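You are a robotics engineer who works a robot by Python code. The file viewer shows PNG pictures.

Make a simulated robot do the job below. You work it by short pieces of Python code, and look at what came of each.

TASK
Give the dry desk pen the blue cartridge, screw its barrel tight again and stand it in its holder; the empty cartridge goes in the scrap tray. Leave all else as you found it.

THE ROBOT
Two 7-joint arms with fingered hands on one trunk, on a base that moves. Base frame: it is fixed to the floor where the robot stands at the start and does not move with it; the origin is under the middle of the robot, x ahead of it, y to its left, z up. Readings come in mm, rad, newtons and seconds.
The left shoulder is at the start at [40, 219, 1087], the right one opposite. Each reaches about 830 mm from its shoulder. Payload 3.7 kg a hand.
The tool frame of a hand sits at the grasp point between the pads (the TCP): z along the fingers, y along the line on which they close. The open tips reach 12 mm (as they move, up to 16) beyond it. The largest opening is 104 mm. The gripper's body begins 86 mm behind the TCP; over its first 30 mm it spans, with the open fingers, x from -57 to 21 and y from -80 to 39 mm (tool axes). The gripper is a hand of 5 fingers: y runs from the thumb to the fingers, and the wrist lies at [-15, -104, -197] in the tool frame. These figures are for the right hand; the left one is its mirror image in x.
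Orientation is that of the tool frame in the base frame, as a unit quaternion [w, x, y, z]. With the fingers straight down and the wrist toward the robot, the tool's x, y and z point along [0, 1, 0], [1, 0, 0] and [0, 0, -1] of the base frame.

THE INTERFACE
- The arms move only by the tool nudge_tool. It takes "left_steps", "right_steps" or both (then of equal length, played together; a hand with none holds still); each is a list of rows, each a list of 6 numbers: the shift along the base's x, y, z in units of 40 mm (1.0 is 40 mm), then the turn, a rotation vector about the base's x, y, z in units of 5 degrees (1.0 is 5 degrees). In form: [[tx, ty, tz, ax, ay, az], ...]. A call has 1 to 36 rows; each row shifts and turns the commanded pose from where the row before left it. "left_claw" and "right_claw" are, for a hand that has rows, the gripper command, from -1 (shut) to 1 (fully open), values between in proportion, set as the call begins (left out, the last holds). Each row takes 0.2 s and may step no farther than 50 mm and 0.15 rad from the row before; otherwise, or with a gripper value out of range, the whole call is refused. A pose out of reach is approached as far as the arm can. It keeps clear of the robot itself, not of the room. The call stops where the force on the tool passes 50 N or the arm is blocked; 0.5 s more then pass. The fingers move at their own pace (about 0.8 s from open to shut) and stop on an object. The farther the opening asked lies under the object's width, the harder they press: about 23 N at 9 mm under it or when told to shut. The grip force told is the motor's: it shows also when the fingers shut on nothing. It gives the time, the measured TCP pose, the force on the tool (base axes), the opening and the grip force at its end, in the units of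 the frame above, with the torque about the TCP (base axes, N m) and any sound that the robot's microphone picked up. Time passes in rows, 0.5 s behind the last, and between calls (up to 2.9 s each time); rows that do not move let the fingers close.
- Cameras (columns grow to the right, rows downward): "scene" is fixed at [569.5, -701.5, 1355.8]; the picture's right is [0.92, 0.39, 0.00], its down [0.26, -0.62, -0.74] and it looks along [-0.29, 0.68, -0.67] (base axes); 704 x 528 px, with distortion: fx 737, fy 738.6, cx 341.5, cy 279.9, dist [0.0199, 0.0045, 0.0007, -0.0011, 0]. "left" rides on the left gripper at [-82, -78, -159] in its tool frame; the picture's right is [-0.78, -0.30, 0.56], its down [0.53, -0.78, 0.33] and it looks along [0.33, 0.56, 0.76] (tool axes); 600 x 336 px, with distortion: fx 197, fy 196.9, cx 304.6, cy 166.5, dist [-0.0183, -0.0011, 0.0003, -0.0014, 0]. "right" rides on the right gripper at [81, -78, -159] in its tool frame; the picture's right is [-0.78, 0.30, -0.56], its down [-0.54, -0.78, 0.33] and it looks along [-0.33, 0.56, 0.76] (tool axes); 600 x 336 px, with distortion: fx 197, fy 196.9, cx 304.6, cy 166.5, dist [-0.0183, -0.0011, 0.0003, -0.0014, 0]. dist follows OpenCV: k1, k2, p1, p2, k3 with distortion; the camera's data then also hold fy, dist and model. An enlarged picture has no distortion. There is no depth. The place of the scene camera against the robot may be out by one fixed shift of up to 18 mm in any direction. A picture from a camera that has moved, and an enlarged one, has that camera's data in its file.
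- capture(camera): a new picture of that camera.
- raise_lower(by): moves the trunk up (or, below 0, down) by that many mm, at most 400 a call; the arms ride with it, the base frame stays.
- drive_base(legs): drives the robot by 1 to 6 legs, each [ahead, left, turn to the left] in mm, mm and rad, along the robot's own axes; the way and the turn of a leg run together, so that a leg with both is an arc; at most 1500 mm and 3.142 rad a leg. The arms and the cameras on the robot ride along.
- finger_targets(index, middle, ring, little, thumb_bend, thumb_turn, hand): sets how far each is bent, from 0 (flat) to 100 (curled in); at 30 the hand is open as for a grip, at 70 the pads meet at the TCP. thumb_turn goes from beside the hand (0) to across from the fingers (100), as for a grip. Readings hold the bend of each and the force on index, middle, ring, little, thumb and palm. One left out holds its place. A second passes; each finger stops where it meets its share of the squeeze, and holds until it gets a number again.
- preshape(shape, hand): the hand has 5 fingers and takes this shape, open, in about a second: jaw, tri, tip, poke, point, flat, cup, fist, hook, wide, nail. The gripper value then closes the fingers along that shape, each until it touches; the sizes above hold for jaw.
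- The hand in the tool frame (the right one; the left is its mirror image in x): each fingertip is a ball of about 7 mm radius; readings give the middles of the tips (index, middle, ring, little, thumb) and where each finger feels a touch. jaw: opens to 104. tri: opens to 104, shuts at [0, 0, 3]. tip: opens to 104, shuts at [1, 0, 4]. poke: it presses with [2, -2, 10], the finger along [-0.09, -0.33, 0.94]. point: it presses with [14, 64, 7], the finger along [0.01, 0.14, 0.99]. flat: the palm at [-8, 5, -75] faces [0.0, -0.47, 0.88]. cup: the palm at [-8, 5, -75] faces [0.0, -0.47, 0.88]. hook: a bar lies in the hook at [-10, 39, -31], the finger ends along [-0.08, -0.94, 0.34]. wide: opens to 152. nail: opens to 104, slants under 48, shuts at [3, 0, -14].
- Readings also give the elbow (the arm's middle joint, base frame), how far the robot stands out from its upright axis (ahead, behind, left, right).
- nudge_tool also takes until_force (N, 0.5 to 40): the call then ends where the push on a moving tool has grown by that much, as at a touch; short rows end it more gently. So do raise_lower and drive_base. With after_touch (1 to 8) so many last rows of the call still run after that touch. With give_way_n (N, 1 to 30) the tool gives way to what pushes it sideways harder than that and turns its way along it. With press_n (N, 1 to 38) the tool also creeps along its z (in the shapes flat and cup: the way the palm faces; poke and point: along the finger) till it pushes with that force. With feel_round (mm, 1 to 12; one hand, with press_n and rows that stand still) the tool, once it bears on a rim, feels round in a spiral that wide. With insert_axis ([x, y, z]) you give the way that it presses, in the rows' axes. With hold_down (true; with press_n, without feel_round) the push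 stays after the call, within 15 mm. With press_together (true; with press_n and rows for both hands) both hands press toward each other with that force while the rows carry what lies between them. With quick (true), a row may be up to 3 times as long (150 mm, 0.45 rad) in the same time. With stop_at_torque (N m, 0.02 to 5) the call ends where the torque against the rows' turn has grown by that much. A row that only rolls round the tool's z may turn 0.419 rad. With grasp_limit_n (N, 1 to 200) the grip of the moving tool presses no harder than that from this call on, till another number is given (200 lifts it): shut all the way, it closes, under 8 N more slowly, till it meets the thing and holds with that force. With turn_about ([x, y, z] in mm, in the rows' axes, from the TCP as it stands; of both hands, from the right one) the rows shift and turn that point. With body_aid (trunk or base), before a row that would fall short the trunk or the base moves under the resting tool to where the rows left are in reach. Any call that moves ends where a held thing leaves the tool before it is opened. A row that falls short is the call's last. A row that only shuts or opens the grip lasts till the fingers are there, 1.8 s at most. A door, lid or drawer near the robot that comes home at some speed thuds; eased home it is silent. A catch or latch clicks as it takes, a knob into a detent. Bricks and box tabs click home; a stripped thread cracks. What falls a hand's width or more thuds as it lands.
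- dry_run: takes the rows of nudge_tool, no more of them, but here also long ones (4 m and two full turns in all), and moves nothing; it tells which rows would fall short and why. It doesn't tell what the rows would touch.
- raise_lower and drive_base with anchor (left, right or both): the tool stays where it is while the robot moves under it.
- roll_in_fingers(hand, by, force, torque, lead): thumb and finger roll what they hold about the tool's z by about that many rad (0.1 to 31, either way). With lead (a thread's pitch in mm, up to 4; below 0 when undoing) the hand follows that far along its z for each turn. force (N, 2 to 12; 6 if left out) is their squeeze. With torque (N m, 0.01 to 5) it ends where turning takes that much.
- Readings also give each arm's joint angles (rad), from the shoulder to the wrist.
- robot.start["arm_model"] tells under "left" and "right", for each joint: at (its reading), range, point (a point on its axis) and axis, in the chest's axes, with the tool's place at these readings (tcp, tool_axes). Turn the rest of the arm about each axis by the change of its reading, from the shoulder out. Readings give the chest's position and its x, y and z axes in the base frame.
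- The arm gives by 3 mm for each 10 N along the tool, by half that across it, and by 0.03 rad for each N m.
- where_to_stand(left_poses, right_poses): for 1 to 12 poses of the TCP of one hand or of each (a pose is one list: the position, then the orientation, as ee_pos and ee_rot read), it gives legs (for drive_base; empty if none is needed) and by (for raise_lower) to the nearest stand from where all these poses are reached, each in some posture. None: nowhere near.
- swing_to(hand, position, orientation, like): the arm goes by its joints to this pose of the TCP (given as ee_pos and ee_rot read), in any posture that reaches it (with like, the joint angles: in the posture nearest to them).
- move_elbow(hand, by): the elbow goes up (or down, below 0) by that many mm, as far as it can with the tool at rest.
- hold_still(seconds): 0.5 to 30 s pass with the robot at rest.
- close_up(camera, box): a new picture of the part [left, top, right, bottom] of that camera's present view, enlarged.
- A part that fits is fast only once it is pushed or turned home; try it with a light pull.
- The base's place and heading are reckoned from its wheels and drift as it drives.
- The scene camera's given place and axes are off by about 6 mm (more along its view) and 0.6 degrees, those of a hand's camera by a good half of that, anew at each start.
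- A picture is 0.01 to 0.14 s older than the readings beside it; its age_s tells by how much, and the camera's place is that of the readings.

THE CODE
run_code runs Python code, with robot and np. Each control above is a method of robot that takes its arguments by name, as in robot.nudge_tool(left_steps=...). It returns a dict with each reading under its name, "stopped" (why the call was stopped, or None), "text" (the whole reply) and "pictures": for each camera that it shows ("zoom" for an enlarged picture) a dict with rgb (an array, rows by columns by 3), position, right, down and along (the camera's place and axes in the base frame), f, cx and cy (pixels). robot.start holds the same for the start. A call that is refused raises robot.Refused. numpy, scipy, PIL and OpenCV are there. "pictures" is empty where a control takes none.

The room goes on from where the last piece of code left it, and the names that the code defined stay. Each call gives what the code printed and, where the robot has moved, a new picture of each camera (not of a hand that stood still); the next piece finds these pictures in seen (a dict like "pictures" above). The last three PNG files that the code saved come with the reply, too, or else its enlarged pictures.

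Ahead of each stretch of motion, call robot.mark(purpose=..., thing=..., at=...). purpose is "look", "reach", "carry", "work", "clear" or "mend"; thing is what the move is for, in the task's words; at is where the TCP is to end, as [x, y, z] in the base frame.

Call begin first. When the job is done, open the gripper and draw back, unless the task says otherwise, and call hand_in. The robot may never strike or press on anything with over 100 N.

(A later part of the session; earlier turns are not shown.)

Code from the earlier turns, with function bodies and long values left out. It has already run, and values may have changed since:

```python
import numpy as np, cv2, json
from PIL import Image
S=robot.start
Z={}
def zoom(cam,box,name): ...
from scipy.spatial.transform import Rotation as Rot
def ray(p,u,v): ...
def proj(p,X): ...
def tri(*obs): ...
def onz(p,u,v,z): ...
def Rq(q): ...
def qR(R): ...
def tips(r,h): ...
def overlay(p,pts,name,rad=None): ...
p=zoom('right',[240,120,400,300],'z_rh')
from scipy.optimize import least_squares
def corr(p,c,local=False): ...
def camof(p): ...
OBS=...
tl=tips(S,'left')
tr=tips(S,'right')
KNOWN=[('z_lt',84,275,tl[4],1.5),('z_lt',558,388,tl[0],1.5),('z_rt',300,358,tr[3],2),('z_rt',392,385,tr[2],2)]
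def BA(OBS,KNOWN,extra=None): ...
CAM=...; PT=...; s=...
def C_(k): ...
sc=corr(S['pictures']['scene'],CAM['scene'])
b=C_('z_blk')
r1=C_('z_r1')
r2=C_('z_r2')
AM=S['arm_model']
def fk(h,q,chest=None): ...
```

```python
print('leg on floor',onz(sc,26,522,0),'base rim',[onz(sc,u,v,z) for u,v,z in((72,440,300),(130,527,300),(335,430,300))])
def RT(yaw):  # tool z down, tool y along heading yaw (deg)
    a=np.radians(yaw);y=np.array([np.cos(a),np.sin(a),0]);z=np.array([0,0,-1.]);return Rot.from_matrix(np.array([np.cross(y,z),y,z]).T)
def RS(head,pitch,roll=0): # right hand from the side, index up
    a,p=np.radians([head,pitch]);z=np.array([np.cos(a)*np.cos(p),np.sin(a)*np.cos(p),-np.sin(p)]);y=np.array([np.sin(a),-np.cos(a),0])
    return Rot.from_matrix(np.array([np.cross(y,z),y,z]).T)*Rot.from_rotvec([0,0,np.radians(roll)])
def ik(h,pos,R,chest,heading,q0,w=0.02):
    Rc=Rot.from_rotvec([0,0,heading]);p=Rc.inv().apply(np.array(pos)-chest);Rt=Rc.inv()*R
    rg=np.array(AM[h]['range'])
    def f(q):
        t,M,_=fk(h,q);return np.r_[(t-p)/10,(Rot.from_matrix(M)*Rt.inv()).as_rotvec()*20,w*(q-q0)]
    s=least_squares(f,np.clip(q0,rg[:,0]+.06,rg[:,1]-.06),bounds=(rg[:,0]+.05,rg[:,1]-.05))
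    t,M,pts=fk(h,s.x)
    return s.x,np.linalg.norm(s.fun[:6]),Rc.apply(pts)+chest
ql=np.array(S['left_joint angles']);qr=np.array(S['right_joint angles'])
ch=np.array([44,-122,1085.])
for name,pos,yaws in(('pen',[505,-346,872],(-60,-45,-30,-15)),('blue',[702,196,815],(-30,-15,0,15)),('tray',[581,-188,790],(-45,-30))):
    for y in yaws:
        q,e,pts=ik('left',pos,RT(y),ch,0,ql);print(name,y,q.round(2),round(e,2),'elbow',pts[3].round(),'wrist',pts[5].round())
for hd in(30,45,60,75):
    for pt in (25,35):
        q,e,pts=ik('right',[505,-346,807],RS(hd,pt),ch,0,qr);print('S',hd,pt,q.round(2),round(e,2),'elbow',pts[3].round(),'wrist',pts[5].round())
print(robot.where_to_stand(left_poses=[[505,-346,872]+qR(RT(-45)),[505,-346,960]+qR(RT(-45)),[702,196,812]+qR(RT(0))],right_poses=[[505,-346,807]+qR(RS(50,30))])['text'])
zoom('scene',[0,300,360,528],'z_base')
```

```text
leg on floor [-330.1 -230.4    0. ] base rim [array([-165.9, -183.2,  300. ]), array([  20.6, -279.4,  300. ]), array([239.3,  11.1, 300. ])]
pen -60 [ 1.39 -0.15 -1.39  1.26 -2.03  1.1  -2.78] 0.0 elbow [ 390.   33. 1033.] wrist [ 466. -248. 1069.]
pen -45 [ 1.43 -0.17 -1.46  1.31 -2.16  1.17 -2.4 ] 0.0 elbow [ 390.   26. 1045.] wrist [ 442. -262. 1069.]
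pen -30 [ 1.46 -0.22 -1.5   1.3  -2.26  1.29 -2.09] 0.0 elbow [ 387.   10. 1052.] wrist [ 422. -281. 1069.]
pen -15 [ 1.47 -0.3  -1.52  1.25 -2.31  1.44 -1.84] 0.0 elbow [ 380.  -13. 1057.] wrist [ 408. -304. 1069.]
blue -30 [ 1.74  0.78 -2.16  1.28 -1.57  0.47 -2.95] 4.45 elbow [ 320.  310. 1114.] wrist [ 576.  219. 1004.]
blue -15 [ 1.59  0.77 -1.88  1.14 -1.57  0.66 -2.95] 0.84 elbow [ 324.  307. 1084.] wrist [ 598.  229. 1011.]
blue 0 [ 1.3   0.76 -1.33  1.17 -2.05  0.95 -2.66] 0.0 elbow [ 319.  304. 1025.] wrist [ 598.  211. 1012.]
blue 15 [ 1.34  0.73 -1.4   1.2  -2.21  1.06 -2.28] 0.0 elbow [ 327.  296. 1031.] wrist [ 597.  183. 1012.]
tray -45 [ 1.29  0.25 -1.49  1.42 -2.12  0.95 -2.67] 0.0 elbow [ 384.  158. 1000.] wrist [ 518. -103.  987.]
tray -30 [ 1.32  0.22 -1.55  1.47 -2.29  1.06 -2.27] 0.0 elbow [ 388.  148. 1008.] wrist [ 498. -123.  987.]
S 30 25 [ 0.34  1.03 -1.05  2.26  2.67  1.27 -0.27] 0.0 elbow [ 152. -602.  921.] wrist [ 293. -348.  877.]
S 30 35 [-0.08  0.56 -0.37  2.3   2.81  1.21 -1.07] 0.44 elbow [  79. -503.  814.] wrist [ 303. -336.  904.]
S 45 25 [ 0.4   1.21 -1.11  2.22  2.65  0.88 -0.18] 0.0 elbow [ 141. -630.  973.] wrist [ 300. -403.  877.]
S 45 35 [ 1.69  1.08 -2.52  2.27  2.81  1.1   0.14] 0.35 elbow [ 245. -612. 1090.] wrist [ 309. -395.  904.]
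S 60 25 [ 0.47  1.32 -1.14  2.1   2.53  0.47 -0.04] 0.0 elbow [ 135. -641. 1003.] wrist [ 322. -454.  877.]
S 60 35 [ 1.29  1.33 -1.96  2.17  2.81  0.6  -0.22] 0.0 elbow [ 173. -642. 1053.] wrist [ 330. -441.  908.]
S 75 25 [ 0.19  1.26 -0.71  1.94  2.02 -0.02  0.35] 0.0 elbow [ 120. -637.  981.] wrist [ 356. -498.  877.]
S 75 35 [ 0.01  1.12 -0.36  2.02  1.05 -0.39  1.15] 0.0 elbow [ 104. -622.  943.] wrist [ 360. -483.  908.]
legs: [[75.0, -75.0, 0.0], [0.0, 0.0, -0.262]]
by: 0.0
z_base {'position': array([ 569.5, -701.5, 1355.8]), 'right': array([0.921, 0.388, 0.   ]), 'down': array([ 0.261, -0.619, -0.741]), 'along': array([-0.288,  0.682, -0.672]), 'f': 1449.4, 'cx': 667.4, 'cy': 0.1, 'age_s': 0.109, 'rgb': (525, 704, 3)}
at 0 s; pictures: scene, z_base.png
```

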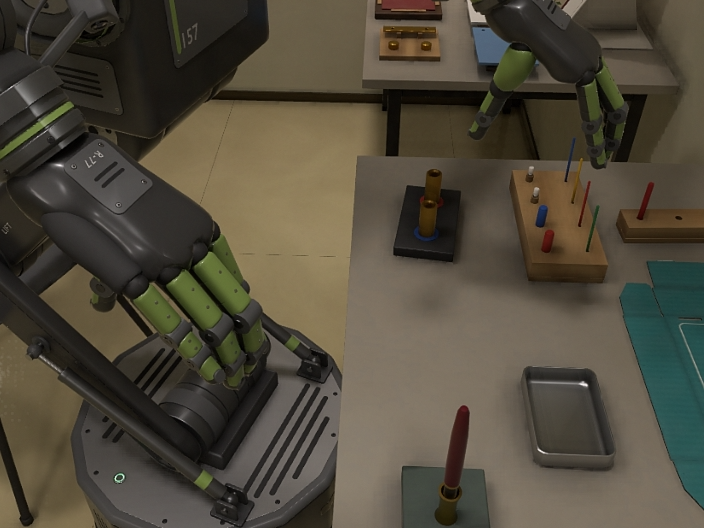

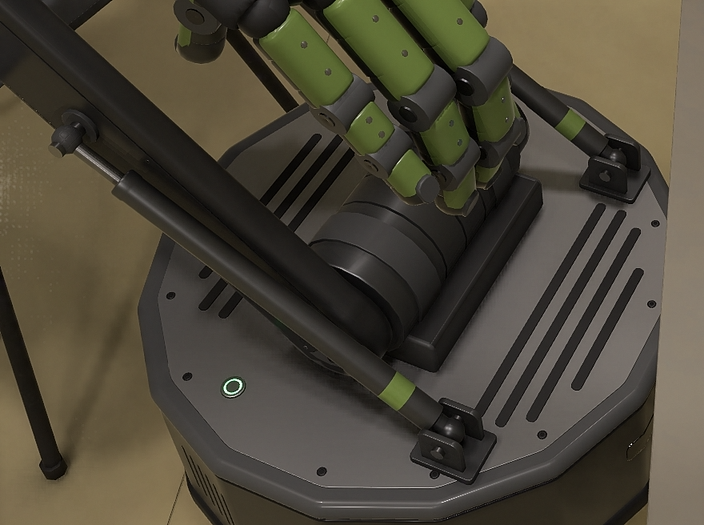

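```python
LAST=dict(S)
def upd(r,show=('left','right')):
    global LAST
    LAST={**LAST,**r}
    if r.get('stopped'): print('STOPPED:',r['stopped'])
    for h in show:
        if h+'_ee_pos' in r:
            print(h,'t',r.get('time_s'),'pos',r[h+'_ee_pos'],'F',r[h+'_contact_force'],'T',r[h+'_torque'],'gap',r[h+'_finger_gap'],'grip',r[h+'_finger_force'],'ff',r.get(h+'_finger forces'))
    return r
def pose(h): return np.array(LAST[h+'_ee_pos'],float),Rq(LAST[h+'_ee_rot'])
def rows_from(poses):
    out=[]
    for (p0,R0),(p1,R1) in zip(poses[:-1],poses[1:]):
        out.append([float(v) for v in np.r_[(np.array(p1)-p0)/40,np.degrees((R1*R0.inv()).as_rotvec())/5]])
    return out
def path(p0,R0,way,R1=None,n=None,vmax=36,wmax=0.13,rot_span=(0,1),blend=40):
    # way: waypoints; corners rounded; eased timing
    P=[np.array(p0,float)]+[np.array(w,float) for w in way]
    pts=[P[0]]
    for i in range(1,len(P)-1):
        a,b,c=P[i-1],P[i],P[i+1];la,lc=np.linalg.norm(b-a),np.linalg.norm(c-b)
        A=b+(a-b)/la*min(blend,la/2);Cc=b+(c-b)/lc*min(blend,lc/2)
        for t in np.linspace(0,1,12): pts.append((1-t)**2*A+2*t*(1-t)*b+t*t*Cc)
    pts.append(P[-1]);pts=np.array(pts)
    sl=np.r_[0,np.cumsum(np.linalg.norm(np.diff(pts,axis=0),axis=1)+1e-9)]
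    rv=np.zeros(3) if R1 is None else (R1*R0.inv()).as_rotvec()
    def ease(t,a=0.25):
        t=np.clip(t,0,1);v=1/(1-a)
        return np.where(t<a,v*t*t/(2*a),np.where(t>1-a,1-v*(1-t)**2/(2*a),v*(t-a/2)))
    if n is None: n=int(max(2,np.ceil(sl[-1]/vmax/0.75),np.ceil(np.linalg.norm(rv)/wmax/0.75/(rot_span[1]-rot_span[0]))))
    out=[]
    for t in np.linspace(0,1,n+1):
        s_=float(ease(t))*sl[-1];u=float(ease((t-rot_span[0])/(rot_span[1]-rot_span[0])))
        out.append((np.array([np.interp(s_,sl,pts[:,k]) for k in range(3)]),Rot.from_rotvec(rv*u)*R0))
    return out
def claw(mm): return float(np.clip(mm/52-1,-1,1))
robot.mark(purpose='reach',thing='desk pen',at=[505,-346,872])
r=upd(robot.drive_base(legs=[[52,-115,0]]))
print(r['text'])
r=upd(robot.preshape(shape='tip',hand='left'))
r=upd(robot.preshape(shape='tip',hand='right'))
print(r['text'])
```

```text
left t 1.9 pos [540.0, -174.9, 969.9] F [0.1, 0.0, -0.4] T [0.03, 0.04, 0.0] gap 103.7 grip 0.0 ff [0.1, 0.0, 0.1, 0.0, 0.1, 0.0]
right t 1.9 pos [365.1, -531.4, 989.4] F [0.4, 0.2, -0.5] T [-0.01, -0.02, 0.02] gap 103.6 grip 0.0 ff [0.1, 0.1, 0.0, 0.1, 0.0, 0.0]
time_s: 1.9
left_ee_pos: [540.0, -174.9, 969.9]
left_ee_rot: [-0.001, 0.708, 0.707, 0.0]
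left_contact_force: [0.1, 0.0, -0.4]
left_torque: [0.03, 0.04, 0.0]
left_finger_gap: 103.7
left_finger_force: 0.0
left_shape: jaw
left_bend: [30.0, 30.0, 30.0, 30.0, 30.0, 97.0]
left_finger forces: [0.1, 0.0, 0.1, 0.0, 0.1, 0.0]
left_fingertips: [[-5.9, 57.7, 3.2], [11.1, 59.3, 4.2], [27.5, 60.5, 0.2], [42.8, 57.3, -19.4], [0.8, -58.9, 2.6]]
left_joint angles: [1.607, 0.136, -1.347, 1.672, -2.166, 1.735, -1.724]
left_elbow: [409.0, 125.9, 1104.3]
right_ee_pos: [365.1, -531.4, 989.4]
right_ee_rot: [-0.002, 0.708, 0.706, 0.0]
right_contact_force: [0.4, 0.2, -0.5]
right_torque: [-0.01, -0.02, 0.02]
right_finger_gap: 103.6
right_finger_force: 0.0
right_shape: jaw
right_bend: [30.0, 30.0, 30.0, 30.0, 30.0, 97.0]
right_finger forces: [0.1, 0.1, 0.0, 0.1, 0.0, 0.0]
right_fingertips: [[6.0, 57.8, 3.4], [-11.0, 59.7, 4.1], [-28.3, 59.4, -0.6], [-43.6, 56.6, -19.0], [0.1, -59.8, 1.7]]
right_joint angles: [0.677, 2.3, -0.688, 2.292, 1.904, -0.682, 0.279]
right_elbow: [-25.1, -575.7, 1253.6]
trunk travel left (down, up): [-324.0, 147.0]
robot x, y, heading: [48.7, -118.4, -0.005]
stands out: [564.0, 388.0, 298.0, 539.0]
chest position: [51.4, -117.1, 1087.3]
chest axes: [[1.0, -0.0016, -0.0006], [0.0016, 1.0, 0.002], [0.0006, -0.002, 1.0]]
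left t 2.8 pos [539.7, -175.1, 969.8] F [0.0, 0.4, 0.1] T [-0.02, -0.01, -0.01] gap 103.3 grip 0.0 ff [0.0, 0.0, 0.0, 0.1, 0.0, 0.2]
right t 2.8 pos [364.9, -531.6, 989.3] F [-0.5, -0.9, 0.1] T [0.01, 0.01, 0.01] gap 103.6 grip 0.1 ff [0.0, 0.0, 0.0, 0.1, 0.0, 0.1]
left t 3.7 pos [539.7, -175.2, 969.8] F [0.4, 0.5, 0.6] T [-0.03, -0.03, 0.01] gap 103.9 grip 0.0 ff [0.0, 0.0, 0.0, 0.0, 0.0, 0.0]
right t 3.7 pos [364.9, -531.6, 989.3] F [0.8, -0.2, -0.6] T [0.0, 0.0, 0.01] gap 103.2 grip 0.0 ff [0.1, 0.0, 0.1, 0.0, 0.1, 0.1]
time_s: 3.7
left_ee_pos: [539.7, -175.2, 969.8]
left_ee_rot: [-0.001, 0.708, 0.707, 0.0]
left_contact_force: [0.4, 0.5, 0.6]
left_torque: [-0.03, -0.03, 0.01]
left_finger_gap: 103.9
left_finger_force: 0.0
left_shape: tip
left_bend: [30.0, 93.0, 95.0, 96.0, 30.0, 97.0]
left_finger forces: [0.0, 0.0, 0.0, 0.0, 0.0, 0.0]
left_fingertips: [[-0.1, 58.3, 1.3], [9.1, -3.9, -47.5], [25.2, -6.8, -54.5], [35.9, -8.1, -61.0], [0.6, -59.6, 1.8]]
left_joint angles: [1.607, 0.134, -1.347, 1.672, -2.166, 1.735, -1.724]
left_elbow: [409.0, 125.9, 1104.3]
right_ee_pos: [364.9, -531.6, 989.3]
right_ee_rot: [-0.002, 0.708, 0.706, 0.0]
right_contact_force: [0.8, -0.2, -0.6]
right_torque: [0.0, 0.0, 0.01]
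right_finger_gap: 103.2
right_finger_force: 0.0
right_shape: tip
right_bend: [31.0, 92.0, 93.0, 92.0, 30.0, 97.0]
right_finger forces: [0.1, 0.0, 0.1, 0.0, 0.1, 0.1]
right_fingertips: [[-0.3, 58.1, 3.1], [-9.2, -4.1, -45.1], [-24.6, -8.1, -52.2], [-37.1, -9.5, -56.2], [0.1, -59.8, 1.7]]
right_joint angles: [0.679, 2.302, -0.688, 2.292, 1.902, -0.682, 0.278]
right_elbow: [-25.1, -575.7, 1253.6]
trunk travel left (down, up): [-324.0, 147.0]
robot x, y, heading: [48.6, -118.2, -0.005]
stands out: [556.0, 388.0, 297.0, 539.0]
chest position: [51.3, -116.9, 1087.3]
chest axes: [[1.0, -0.0017, -0.0006], [0.0017, 1.0, 0.002], [0.0006, -0.002, 1.0]]
at 4 s; pictures: scene, right, left
```

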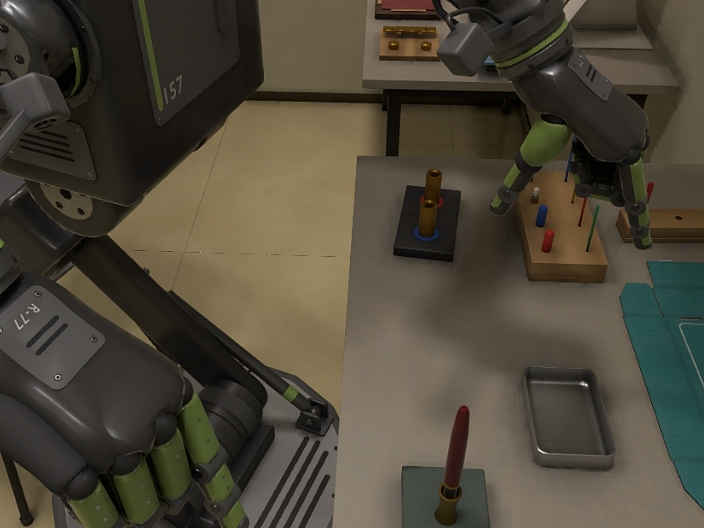

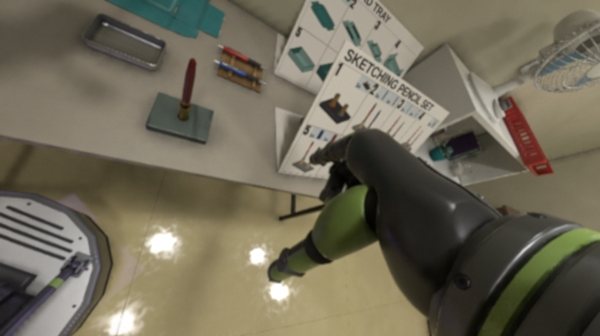

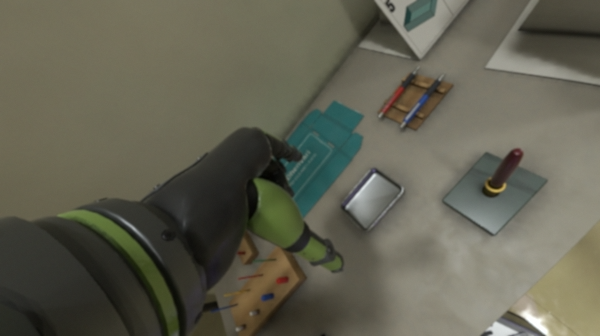

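```python
def zoom(cam,box,name,pts=None,rad=None,gain=1.0):
    r=robot.close_up(camera=cam,box=[int(round(v)) for v in box])
    p=r['pictures']['zoom']; p['cam']=cam; Z[name]=p
    im=np.clip(255*(p['rgb']/255.)**(1/gain),0,255).astype(np.uint8)
    if pts is not None:
        q=corr(p,CAM[cam]); q['rgb']=im; overlay(q,pts,name,rad)
    else: Image.fromarray(im).save(name+'.png')
    return p
zoom('scene',[480,100,680,260],'a_s',tips(LAST,'left'),7,gain=1.5)
zoom('left',[435,135,560,240],'a_l',[PT[k] for k in('top','rim','c1','c2','c3','c4')])
zoom('right',[130,50,240,150],'a_r',[PT[k] for k in('top','rim','c1','c2','c3','c4')])
```

```text
at 4 s; pictures: a_s.png, a_l.png, a_r.png
```

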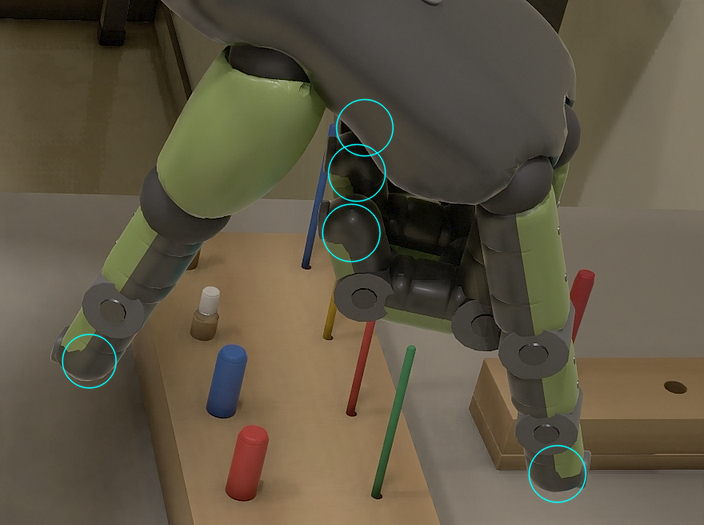

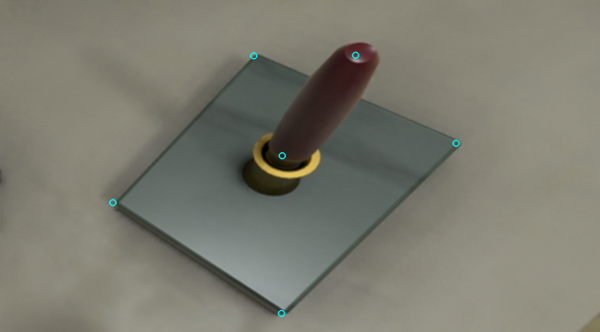

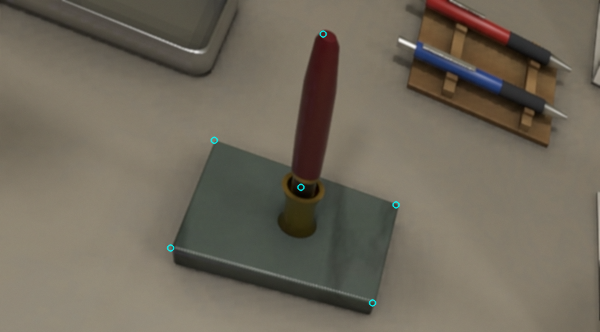

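```python
RSd=RS(65,18); RTd=RT(-45)
pen=np.array([504.5,-347.8])
zS=RSd.apply([0,0,1])
preS=np.r_[pen,808]-zS*38
preT=np.r_[pen,938]
pR,RR=pose('right');pL,RL=pose('left')
print(np.degrees((RSd*RR.inv()).magnitude()))
PR=path(pR,RR,[preS-zS*60+[0,0,15],preS],RSd,n=20,rot_span=(0,0.92),blend=50)
PL=path(pL,RL,[preT],RTd,n=20)
rl,rr=rows_from(PL),rows_from(PR)
print(np.abs(np.array(rr)).max(0),max(np.linalg.norm(x[3:]) for x in rr)*5*np.pi/180)
print(robot.dry_run(left_steps=rl,right_steps=rr)['text'])
q=np.array(LAST['right_joint angles']);ch=np.array(LAST['chest position'])
for p_,R_ in PR[::2]:
    q,e,pts=ik('right',p_,R_,ch,0,q);print(p_.round(),q.round(2),round(e,2),pts[3].round(),pts[5].round())
```

```text
75.49484982188767
[0.223 0.302 0.302 1.023 0.23  0.313] 0.09548070273120272
right hand would fall short: row 15, 16, 17, 18, 19 (row 15: joint 3, 5 at its end (1 is at the shoulder); short by 15.0 mm and 0.07 rad; another posture of the arm reaches the last pose; with body_aid the robot looks for a place from which the rows are in reach)
left fingertips at the last pose, as now bent (base frame): [[545.0, -387.0, 938.0], [508.0, -337.0, 987.0], [517.0, -324.0, 995.0], [524.0, -315.0, 1001.0], [462.0, -304.0, 938.0]]
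right fingertips at the last pose, as now bent (base frame): [[542.0, -402.0, 821.0], [466.0, -420.0, 827.0], [457.0, -428.0, 814.0], [453.0, -435.0, 804.0], [436.0, -353.0, 821.0]]
[ 365. -532.  989.] [ 0.67  2.29 -0.7   2.29  1.9  -0.67  0.28] 0.0 [ -23. -580. 1255.] [ 261. -547. 1187.]
[ 368. -528.  984.] [ 0.67  2.28 -0.72  2.28  1.9  -0.65  0.29] 0.0 [ -20. -583. 1251.] [ 263. -550. 1180.]
[ 379. -517.  970.] [ 0.68  2.23 -0.78  2.27  1.92 -0.58  0.33] 0.0 [ -13. -594. 1239.] [ 267. -558. 1159.]
[ 396. -501.  947.] [ 0.68  2.14 -0.89  2.26  1.94 -0.45  0.38] 0.0 [   1. -609. 1220.] [ 274. -567. 1122.]
[ 414. -483.  923.] [ 0.69  2.04 -1.01  2.23  1.98 -0.3   0.39] 0.0 [  17. -624. 1196.] [ 281. -572. 1079.]
[ 432. -465.  899.] [ 0.77  1.92 -1.19  2.19  2.08 -0.18  0.33] 0.0 [  32. -638. 1160.] [ 288. -572. 1032.]
[ 449. -447.  875.] [ 1.18  1.8  -1.65  2.14  2.3  -0.09  0.12] 0.0 [  41. -647. 1108.] [ 294. -568.  982.]
[ 466. -426.  852.] [ 0.97  1.68 -1.61  2.09  1.36  0.21  1.15] 0.0 [  78. -651. 1097.] [ 300. -555.  930.]
[ 479. -402.  834.] [ 0.91  1.56 -1.66  2.04  1.56  0.38  1.  ] 0.0 [ 109. -651. 1073.] [ 306. -533.  890.]
[ 487. -386.  823.] [ 0.89  1.48 -1.67  2.02  1.64  0.46  0.95] 0.0 [ 127. -648. 1057.] [ 311. -516.  870.]
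[ 489. -381.  820.] [ 0.88  1.46 -1.68  2.01  1.67  0.47  0.91] 0.0 [ 132. -647. 1052.] [ 313. -511.  866.]
at 4 s; pictures: scene
```

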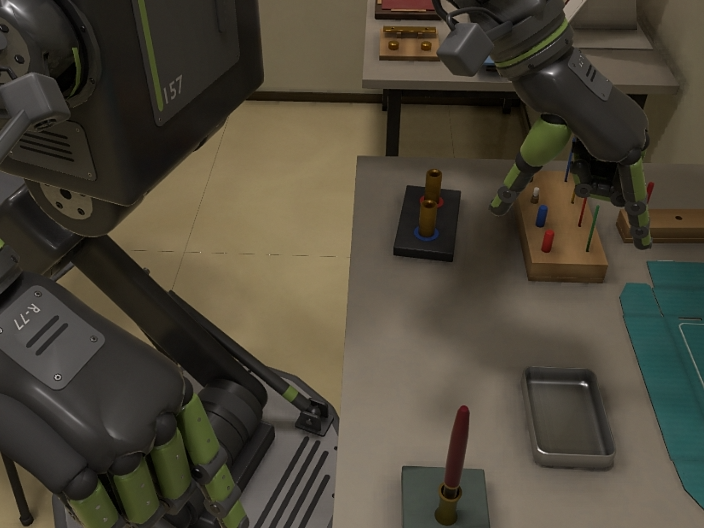

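```python
def dry(**k):
    t=robot.dry_run(**k)['text']; return [l for l in t.split('\n') if 'fingertips' not in l]
for hd,pt in((65,18),(72,18),(80,18),(58,18),(65,12),(72,12),(50,15)):
  for span in((0,0.92),(0.25,1),(0,0.7)):
    R_=RS(hd,pt);z_=R_.apply([0,0,1]);pre=np.r_[pen,808]-z_*38
    P=path(pR,RR,[pre-z_*60+[0,0,15],pre],R_,n=20,rot_span=span,blend=50)
    print(hd,pt,span,dry(right_steps=rows_from(P))[0][:150])
```

```text
65 18 (0, 0.92) right hand would fall short: row 15, 16, 17, 18, 19 (row 15: joint 3, 5 at its end (1 is at the shoulder); short by 15.0 mm and 0.07 rad; another post
65 18 (0.25, 1) every row is in reach
65 18 (0, 0.7) right hand would fall short: row 13, 14, 15, 16, 17, 18, 19 (row 13: joint 3, 5 at its end (1 is at the shoulder); short by 7.0 mm and 0.017 rad; anot
72 18 (0, 0.92) right hand would fall short: row 15, 16, 17, 18, 19 (row 15: joint 3, 5 at its end (1 is at the shoulder); short by 18.0 mm and 0.087 rad; another pos
72 18 (0.25, 1) right hand would fall short: row 16, 17, 18, 19 (row 16: joint 5 at its end (1 is at the shoulder); short by 12.0 mm and 0.087 rad; another posture of
72 18 (0, 0.7) right hand would fall short: row 13, 14, 15, 16, 17, 18, 19 (row 13: joint 3, 5 at its end (1 is at the shoulder); short by 11.0 mm and 0.035 rad; ano
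80 18 (0, 0.92) right hand would fall short: row 14, 15, 16, 17, 18, 20 (row 14: joint 5 at its end (1 is at the shoulder); short by 15.0 mm and 0.07 rad; another pos
80 18 (0.25, 1) every row is in reach
80 18 (0, 0.7) right hand would fall short: row 12, 13, 14, 15, 16, 17, 18, 20 (row 12: joint 3, 5 at its end (1 is at the shoulder); short by 3.0 mm and 0.017 rad; 
58 18 (0, 0.92) every row is in reach
58 18 (0.25, 1) right hand would fall short: row 16, 17, 18, 19 (row 16: joint 7 at its end (1 is at the shoulder); short by 4.0 mm and 0.035 rad; another posture of 
58 18 (0, 0.7) every row is in reach
65 12 (0, 0.92) right hand would fall short: row 14, 15, 16, 17, 18, 19 (row 14: joint 3, 5 at its end (1 is at the shoulder); short by 11.0 mm and 0.052 rad; another
65 12 (0.25, 1) every row is in reach
65 12 (0, 0.7) right hand would fall short: row 12, 13, 14, 15, 16, 17, 18, 19 (row 12: joint 3, 5 at its end (1 is at the shoulder); short by 4.0 mm and 0.017 rad; 
72 12 (0, 0.92) right hand would fall short: row 14, 15, 16, 17, 18, 19 (row 14: joint 3, 5 at its end (1 is at the shoulder); short by 14.0 mm and 0.07 rad; another 
72 12 (0.25, 1) right hand would fall short: row 15, 16, 17, 18, 19 (row 15: joint 5 at its end (1 is at the shoulder); short by 7.0 mm and 0.052 rad; another posture
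72 12 (0, 0.7) right hand would fall short: row 12, 13, 14, 15, 16, 17, 18, 19 (row 12: joint 3, 5 at its end (1 is at the shoulder); short by 8.0 mm and 0.035 rad; 
50 15 (0, 0.92) every row is in reach
50 15 (0.25, 1) right hand would fall short: row 16, 17, 18, 19 (row 16: joint 3, 7 at its end (1 is at the shoulder); short by 8.0 mm and 0.07 rad; another posture o
50 15 (0, 0.7) every row is in reach
at 4 s; pictures: scene
```

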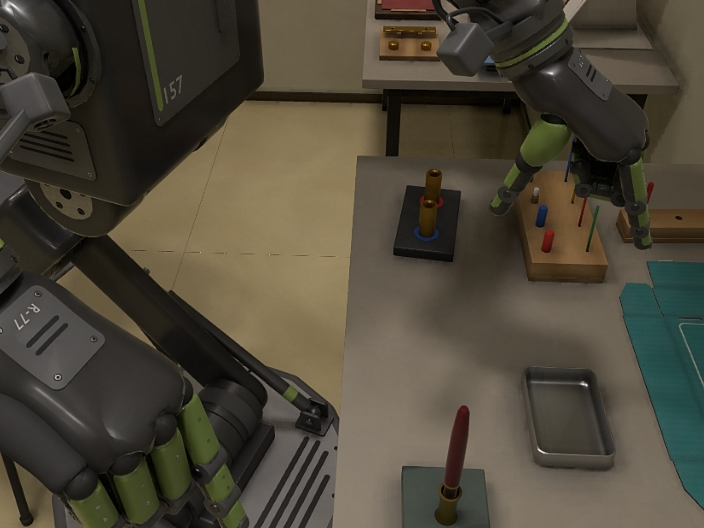

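```python
RSd=RS(62,18);zS=RSd.apply([0,0,1])
preS0=np.r_[pen,808]-zS*85
q0=np.array(LAST['right_joint angles'])
for seed in([0.88,1.46,-1.68,2.01,1.67,0.47,0.91],[0.5,1.4,-1.2,2.05,2.0,0.4,0.4]):
    q1,e,pts=ik('right',preS0,RSd,ch,0,np.array(seed));print(q1.round(2),e,pts[3].round())
    for t in np.linspace(0,1,7):
        p_,M,pts=fk('right',q0+(q1-q0)*t);print((p_+ch).round(),'idx',(p_+ch+M@[0,65,5]).round(),'wrist',(pts[5]+ch).round(),'elbow',(pts[3]+ch).round())
```

```text
[ 0.87  1.59 -1.69  2.05  1.57  0.5   1.04] 1.565800530572154e-05 [  99. -651. 1079.]
[ 364. -530.  994.] idx [ 429. -530.  989.] wrist [ 260. -544. 1191.] elbow [ -24. -578. 1256.]
[ 398. -523.  966.] idx [ 463. -529.  968.] wrist [ 269. -568. 1143.] elbow [ -11. -602. 1226.]
[ 426. -513.  938.] idx [ 490. -525.  943.] wrist [ 278. -581. 1091.] elbow [   7. -621. 1196.]
[ 448. -497.  910.] idx [ 510. -515.  916.] wrist [ 285. -583. 1036.] elbow [  26. -635. 1165.]
[ 462. -476.  882.] idx [ 523. -499.  887.] wrist [ 289. -576.  981.] elbow [  49. -645. 1135.]
[ 469. -449.  856.] idx [ 529. -475.  859.] wrist [ 289. -561.  929.] elbow [  73. -651. 1106.]
[ 467. -419.  834.] idx [ 526. -445.  833.] wrist [ 284. -540.  881.] elbow [  99. -651. 1079.]
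[ 0.44  1.6  -1.26  2.05  1.58  0.51  1.04] 7.505914588314922e-05 [ 101. -651. 1081.]
[ 364. -530.  994.] idx [ 429. -530.  989.] wrist [ 260. -544. 1191.] elbow [ -24. -578. 1256.]
[ 402. -516.  967.] idx [ 467. -520.  968.] wrist [ 277. -561. 1147.] elbow [  -0. -601. 1235.]
[ 433. -501.  939.] idx [ 497. -510.  944.] wrist [ 290. -571. 1097.] elbow [  24. -620. 1209.]
[ 455. -483.  912.] idx [ 518. -498.  918.] wrist [ 299. -573. 1044.] elbow [  46. -635. 1181.]
[ 468. -464.  884.] idx [ 530. -483.  890.] wrist [ 301. -569.  989.] elbow [  67. -645. 1150.]
[ 472. -442.  858.] idx [ 533. -466.  861.] wrist [ 296. -558.  934.] elbow [  85. -650. 1116.]
[ 467. -419.  834.] idx [ 526. -445.  833.] wrist [ 284. -540.  881.] elbow [ 101. -651. 1081.]
at 4 s; pictures: none, as the robot has not moved
```

```python
robot.mark(purpose='reach',thing='desk pen grip section',at=[504,-348,808])
q1=[0.55,1.6,-1.37,2.05,1.58,0.51,1.04]
r=upd(robot.swing_to(hand='right',position=[float(v) for v in preS0],orientation=qR(RSd),like=q1))
print(r['right_joint angles'],r['chest position'])
preS=np.r_[pen,808]-zS*30
pR,RR=pose('right');pL,RL=pose('left')
PR=path(pR,RR,[preS],RSd,n=9);PL=path(pL,RL,[preT],RTd,n=9)
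rl,rr=rows_from(PL),rows_from(PR)
d=dry(left_steps=rl,right_steps=rr);print(d)
if d[0].startswith('every'):
    r=upd(robot.nudge_tool(left_steps=rl,right_steps=rr,left_claw=claw(30),right_claw=claw(30)))
    print(r['text'])
```

```text
left t 6.5 pos [540.2, -175.2, 969.6] F [0.2, 0.2, 0.7] T [0.01, 0.02, 0.03] gap 103.9 grip 0.1 ff [0.0, 0.0, 0.0, 0.1, 0.1, 0.1]
right t 6.5 pos [467.3, -419.7, 835.2] F [0.8, -0.8, -0.1] T [0.03, 0.03, 0.0] gap 103.9 grip 0.1 ff [0.0, 0.1, 0.1, 0.0, 0.1, 0.0]
[0.483, 1.606, -1.302, 2.068, 1.585, 0.503, 1.026] [51.9, -117.1, 1087.3]
['every row is in reach']
left t 9.5 pos [500.6, -346.5, 940.7] F [-0.5, -0.7, 0.2] T [-0.02, 0.0, -0.02] gap 31.3 grip 0.1 ff [0.1, 0.0, 0.1, 0.0, 0.0, 0.0]
right t 9.5 pos [490.0, -374.0, 816.5] F [-0.6, 0.7, -0.2] T [0.0, 0.01, 0.0] gap 32.9 grip 0.1 ff [0.1, 0.0, 0.0, 0.0, 0.1, 0.1]
time_s: 9.5
left_ee_pos: [500.6, -346.5, 940.7]
left_ee_rot: [-0.002, 0.924, 0.383, 0.0]
left_contact_force: [-0.5, -0.7, 0.2]
left_torque: [-0.02, 0.0, -0.02]
left_finger_gap: 31.3
left_finger_force: 0.1
left_shape: tip
left_bend: [58.0, 93.0, 95.0, 96.0, 58.0, 100.0]
left_finger forces: [0.1, 0.0, 0.1, 0.0, 0.0, 0.0]
left_fingertips: [[-0.4, 22.6, 4.3], [9.1, -3.9, -47.5], [25.2, -6.8, -54.5], [35.9, -8.1, -61.0], [0.1, -22.5, 3.0]]
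left_joint angles: [1.662, -0.173, -1.499, 1.332, -1.946, 1.173, -2.34]
left_elbow: [399.7, 32.1, 1116.7]
right_ee_pos: [490.0, -374.0, 816.5]
right_ee_rot: [-0.303, 0.693, 0.417, 0.503]
right_contact_force: [-0.6, 0.7, -0.2]
right_torque: [0.0, 0.01, 0.0]
right_finger_gap: 32.9
right_finger_force: 0.1
right_shape: tip
right_bend: [58.0, 93.0, 95.0, 96.0, 58.0, 100.0]
right_finger forces: [0.1, 0.0, 0.0, 0.0, 0.1, 0.1]
right_fingertips: [[1.3, 22.2, 3.0], [-8.8, -4.4, -47.2], [-24.9, -7.4, -55.1], [-36.5, -7.6, -60.5], [0.4, -22.9, 3.1]]
right_joint angles: [0.506, 1.442, -1.281, 2.068, 1.883, 0.469, 0.668]
right_elbow: [122.1, -646.4, 1034.5]
left joints allow a turn about the tool's z of: [0.349, -0.698]
right joints allow a turn about the tool's z of: [0.175, -5.411]
trunk travel left (down, up): [-324.0, 147.0]
robot x, y, heading: [48.6, -118.2, -0.005]
stands out: [510.0, 388.0, 279.0, 601.0]
chest position: [53.0, -117.0, 1086.7]
chest axes: [[1.0, -0.0017, -0.0012], [0.0017, 1.0, 0.0026], [0.0012, -0.0027, 1.0]]
at 9 s; pictures: scene, right, left
```

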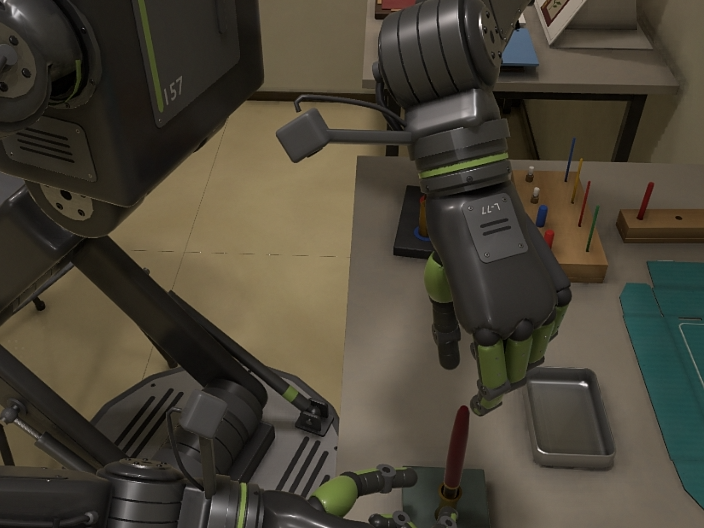

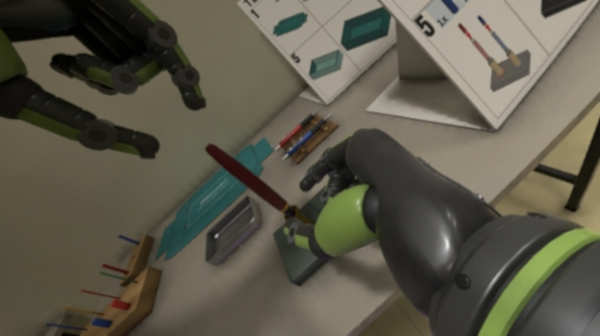

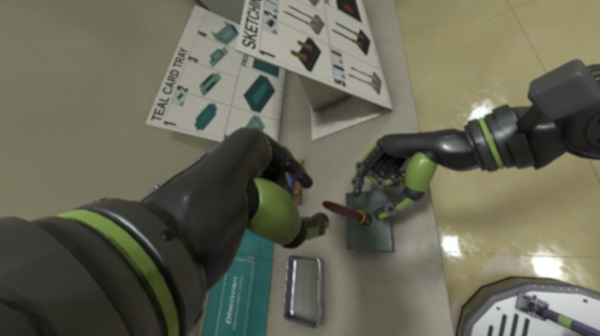

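```python
print(r['text'][-300:])
pts=[np.r_[pen,909],np.r_[pen,798.3],np.r_[pen,811.5]]
tR=tips(LAST,'right')[[0,4]];tL=tips(LAST,'left')[[0,4]]
print(tR,tL)
zoom('right',[255,160,365,250],'b_r',pts+list(tR),gain=1.6)
zoom('left',[295,165,405,240],'b_l',pts+list(tR)+list(tL),gain=1.6)
zoom('scene',[370,330,530,528],'b_s',pts+list(tR)+list(tL),gain=1.6)
```

```text
a turn about the tool's z of: [0.175, -5.411]
trunk travel left (down, up): [-324.0, 147.0]
robot x, y, heading: [48.6, -118.2, -0.005]
stands out: [510.0, 388.0, 279.0, 601.0]
chest position: [53.0, -117.0, 1086.7]
chest axes: [[1.0, -0.0017, -0.0012], [0.0017, 1.0, 0.0026], [0.0012, -0.0027, 1.0]]
[[ 511.142 -381.514  816.797]
 [ 471.201 -360.567  815.931]] [[ 516.299 -362.74   936.316]
 [ 484.748 -330.516  937.783]]
at 9 s; pictures: b_r.png, b_l.png, b_s.png
```

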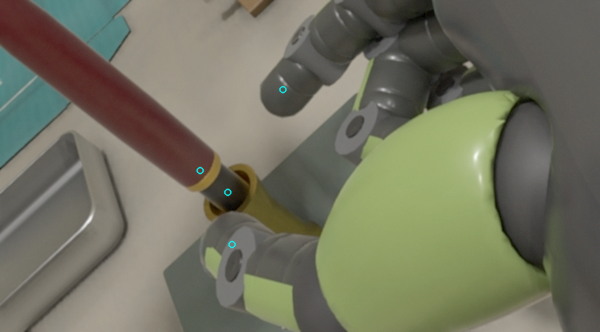

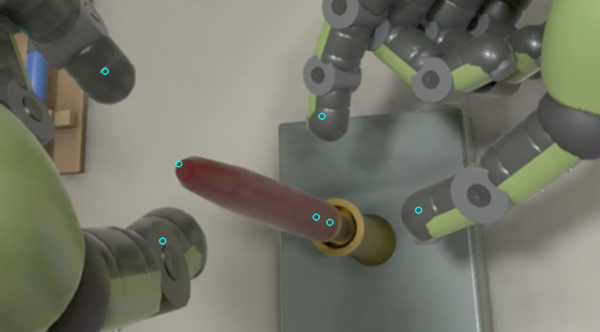

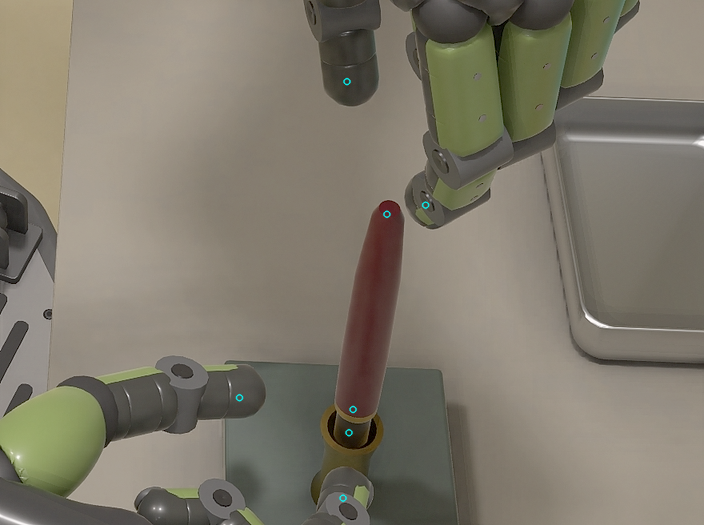

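```python
zoom('right',[262,190,322,235],'b_r2',gain=1.6)
zoom('right',[190,125,270,185],'b_r3',gain=1.6)
zoom('right',[95,75,225,170],'b_r4',gain=1.6)
```

```text
at 9 s; pictures: b_r2.png, b_r3.png, b_r4.png
```

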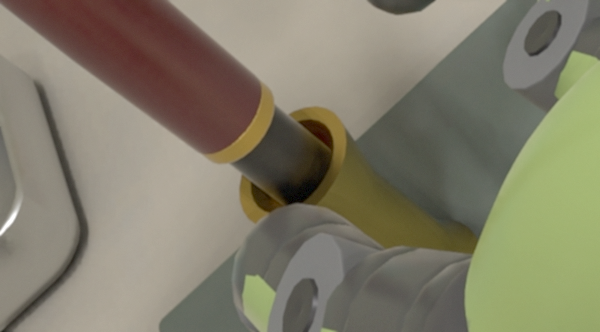

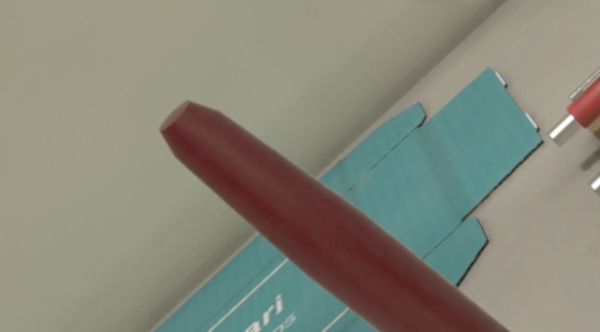

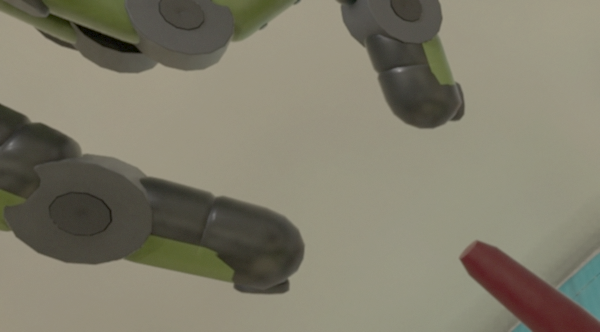

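```python
OBS2={'top':[('z_pen',368,71),('b_r3',175,116),('b_l',186,173),('a_l',361,53),('a_r',327,36)],
 'rim':[('z_s4',334.5,263),('b_r2',293,167),('b_l',339,227),('a_l',287,157),('a_r',304,188)],
 'ringlo':[('b_r2',244,128),('z_s4',344,204)],
 'ringhi':[('b_r2',235,119),('z_s4',345.5,188)],
 'c1':[('z_pen',443,302),('a_r',217,141),('a_l',116,205)],
 'c2':[('z_pen',131,290),('a_r',173,249),('a_l',285,314)],
 'c3':[('a_r',399,206),('a_l',257,57),('b_l',278,124)],
 'c4':[('a_r',376,303),('a_l',461,145),('b_l',464,108)],
 'wh1':[('z_rack',229,135)],
}
OBS2.pop('wh1')
KN2=[('b_r',283,94,tR[0],.7),('b_l',328,121,tR[0],1),('b_l',424,217,tR[1],1),('b_l',107,76,tL[0],.7),('b_s',351,79,tL[1],1),('b_s',433,201,tL[0],1.5),('b_s',240,391,tR[1],1),('b_s',345,493,tR[0],1.5),
 ('b_r4',419,91,tL[0],1),('b_r4',262,248,tL[1],1)]
def ex(P):
    return [(P[a][2]-P['c1'][2])/0.3 for a in('c2','c3','c4')]+list((P['ringlo'][:2]-P['rim'][:2])/.4)+list((P['ringhi'][:2]-P['ringlo'][:2])/.1)
CAM2,PT2,s=BA(OBS2,KN2,ex)
print(CAM2,s.cost)
for n in PT2: print(n,PT2[n].round(1))
print(s.fun[-27:-7].round(1))
```

```text
{'scene': array([-13.51 ,  -1.342,  10.155,  -0.001,  -0.001,   0.   ]), 'left': array([-5.543,  0.661, -5.68 ,  0.001, -0.002,  0.007]), 'right': array([ 0.845, -0.586,  2.124, -0.006,  0.003, -0.003])} 18.043436234543947
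top [ 504.6 -346.6  907.7]
rim [ 504.7 -346.9  795.6]
ringlo [ 504.7 -346.8  807.9]
ringhi [ 504.6 -346.8  810.8]
c1 [ 523.6 -286.7  755.7]
c2 [ 452.5 -312.9  755.6]
c3 [ 557.5 -380.9  755.7]
c4 [ 486.5 -406.8  755.7]
[ 0.2 -2.8 -0.5 -0.9 -0.  -1.5  1.4 -0.2 -0.5 -0.6 -0.8 -0.1  0.6  0.2  0.1 -0.3  0.8  0.9 -2.  -0.3]
at 9 s; pictures: none, as the robot has not moved
```

```python
CAM=CAM2
pen=np.array([504.7,-346.8])
tS=np.r_[pen,804.8]-RSd.apply([0.8,0,3.6]); tT=np.r_[pen,895.0]
def go(left=None,right=None,n=None,vmax=36,check=True,**kw):
    # left/right: (waypoints, rotation or None)
    ns=[]
    for h,g in(('left',left),('right',right)):
        if g is not None: ns.append(len(path(*pose(h),g[0],g[1],vmax=vmax))-1)
    n=n or max(ns);k={}
    for h,g in(('left',left),('right',right)):
        if g is not None: k[h+'_steps']=rows_from(path(*pose(h),g[0],g[1],n=n,**(g[2] if len(g)>2 else {})))
    if check:
        d=dry(**k)
        if not d[0].startswith('every'): print(d); raise RuntimeError('not in reach')
    return upd(robot.nudge_tool(**k,**kw))
robot.mark(purpose='reach',thing='desk pen section and barrel',at=[float(v) for v in tS])
print(tS,tT)
r=go(left=([tT+[0,0,22],tT],RTd),right=([tS],RSd),n=7)
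def look(tag,pts=[]):
    tR=tips(LAST,'right')[[0,4]];tL=tips(LAST,'left')[[0,4]]
    print('R tips',tR.round(1).tolist(),'mid',tR.mean(0).round(1),'L tips',tL.round(1).tolist(),'mid',tL.mean(0).round(1))
look('c')
zoom('right',[265,160,355,230],'c_r',gain=1.6)
zoom('left',[275,170,375,240],'c_l',gain=1.6)
zoom('scene',[400,380,520,528],'c_s',gain=1.6)
```

```text
[ 502.977 -350.041  805.152] [ 504.7 -346.8  895. ]
left t 11.2 pos [506.6, -347.0, 894.6] F [1.3, -0.3, -0.4] T [-0.04, 0.02, -0.01] gap 31.3 grip 0.1 ff [0.0, 0.1, 0.0, 0.0, 0.0, 0.0]
right t 11.2 pos [503.0, -350.3, 804.4] F [0.1, -0.4, 0.1] T [0.01, -0.01, 0.03] gap 32.9 grip 0.1 ff [0.0, 0.0, 0.0, 0.0, 0.0, 0.1]
R tips [[524.2, -357.8, 804.7], [484.2, -336.9, 803.8]] mid [ 504.2 -347.3  804.3] L tips [[522.3, -363.3, 890.4], [490.8, -331.0, 891.5]] mid [ 506.5 -347.2  891. ]
at 11 s; pictures: scene, right, left, c_r.png, c_l.png, c_s.png
```

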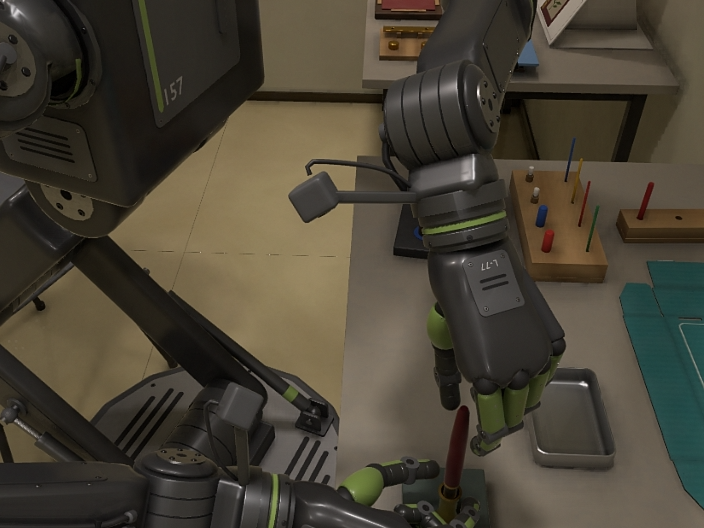

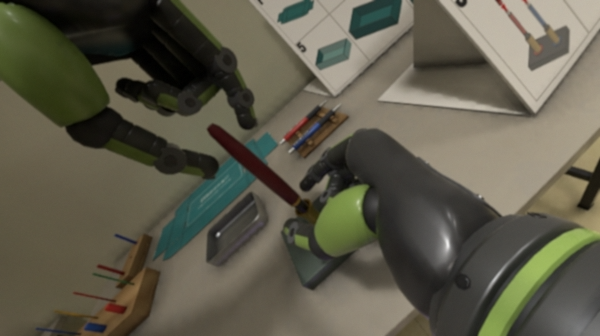

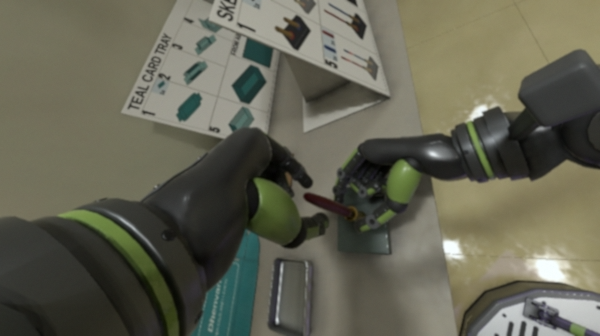

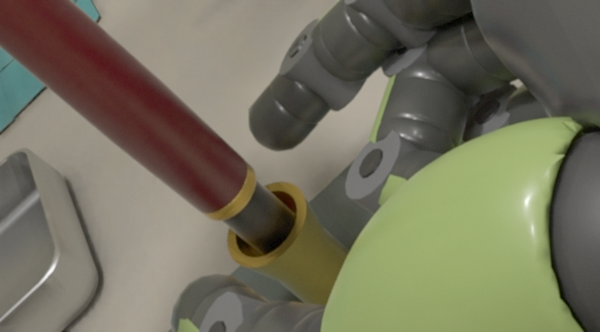

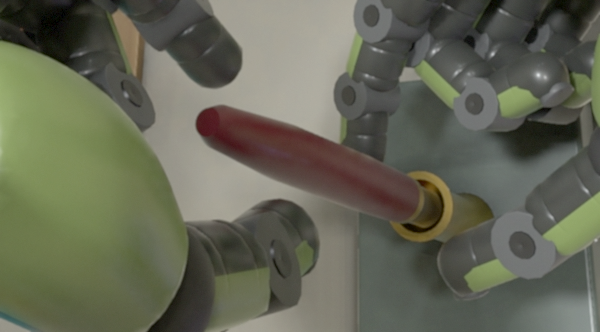

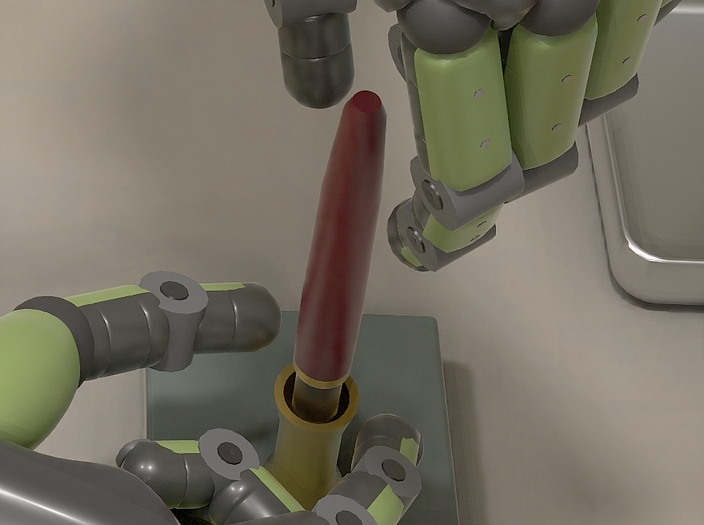

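```python
def T_(*o): return tri(*[(C_(k),u,v) for k,u,v in o])
print('thumb',T_(('c_s',248,317),('c_l',467,268)),T_(('c_s',248,317),('c_l',467,268),('c_r',208,312)))
print('index',T_(('c_s',389,447),('c_r',279,119)))
print('rim',T_(('c_s',316,393),('c_r',267,225),('c_l',421,206)))
print('ringlo',T_(('c_s',321,360),('c_r',237,196)))
print('top',T_(('c_s',367,102),('c_l',209,122)))
print('Lthumb',T_(('c_s',318,73),('c_l',283,237)),'Lindex',T_(('c_s',423,233),('c_l',211,58)))
tR=tips(LAST,'right')[[0,4]];tL=tips(LAST,'left')[[0,4]]
for k in('c_s','c_r','c_l'):
    print(k,[proj(C_(k),X).round().tolist() for X in list(tR)+list(tL)+[np.r_[pen,795.6],np.r_[pen,808],np.r_[pen,907.7]]])
```

```text
thumb (array([ 484.8, -336.5,  803.2]), [1.0, 1.0]) (array([ 484.7, -336.3,  803.1]), [1.0, 1.0, 0.3])
index (array([ 524.8, -357.5,  802.4]), [0.0, 0.0])
rim (array([ 505. , -347.3,  796.7]), [0.5, 1.0, 1.1])
ringlo (array([ 504.3, -346.9,  808.4]), [1.3, 1.3])
top (array([ 504.8, -347.8,  909.7]), [0.4, 0.4])
Lthumb (array([ 490.7, -331.2,  892.8]), [0.1, 0.1]) Lindex (array([ 523.1, -362.3,  892.3]), [0.5, 0.5])
c_s [[387.0, 441.0], [249.0, 314.0], [419.0, 239.0], [318.0, 76.0], [316.0, 396.0], [321.0, 367.0], [368.0, 103.0]]
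c_r [[275.0, 115.0], [209.0, 310.0], [12.0, -182.0], [-180.0, 28.0], [266.0, 226.0], [231.0, 196.0], [-172.0, -153.0]]
c_l [[366.0, 150.0], [473.0, 266.0], [222.0, 56.0], [286.0, 238.0], [426.0, 211.0], [409.0, 204.0], [215.0, 128.0]]
at 11 s; pictures: none, as the robot has not moved
```

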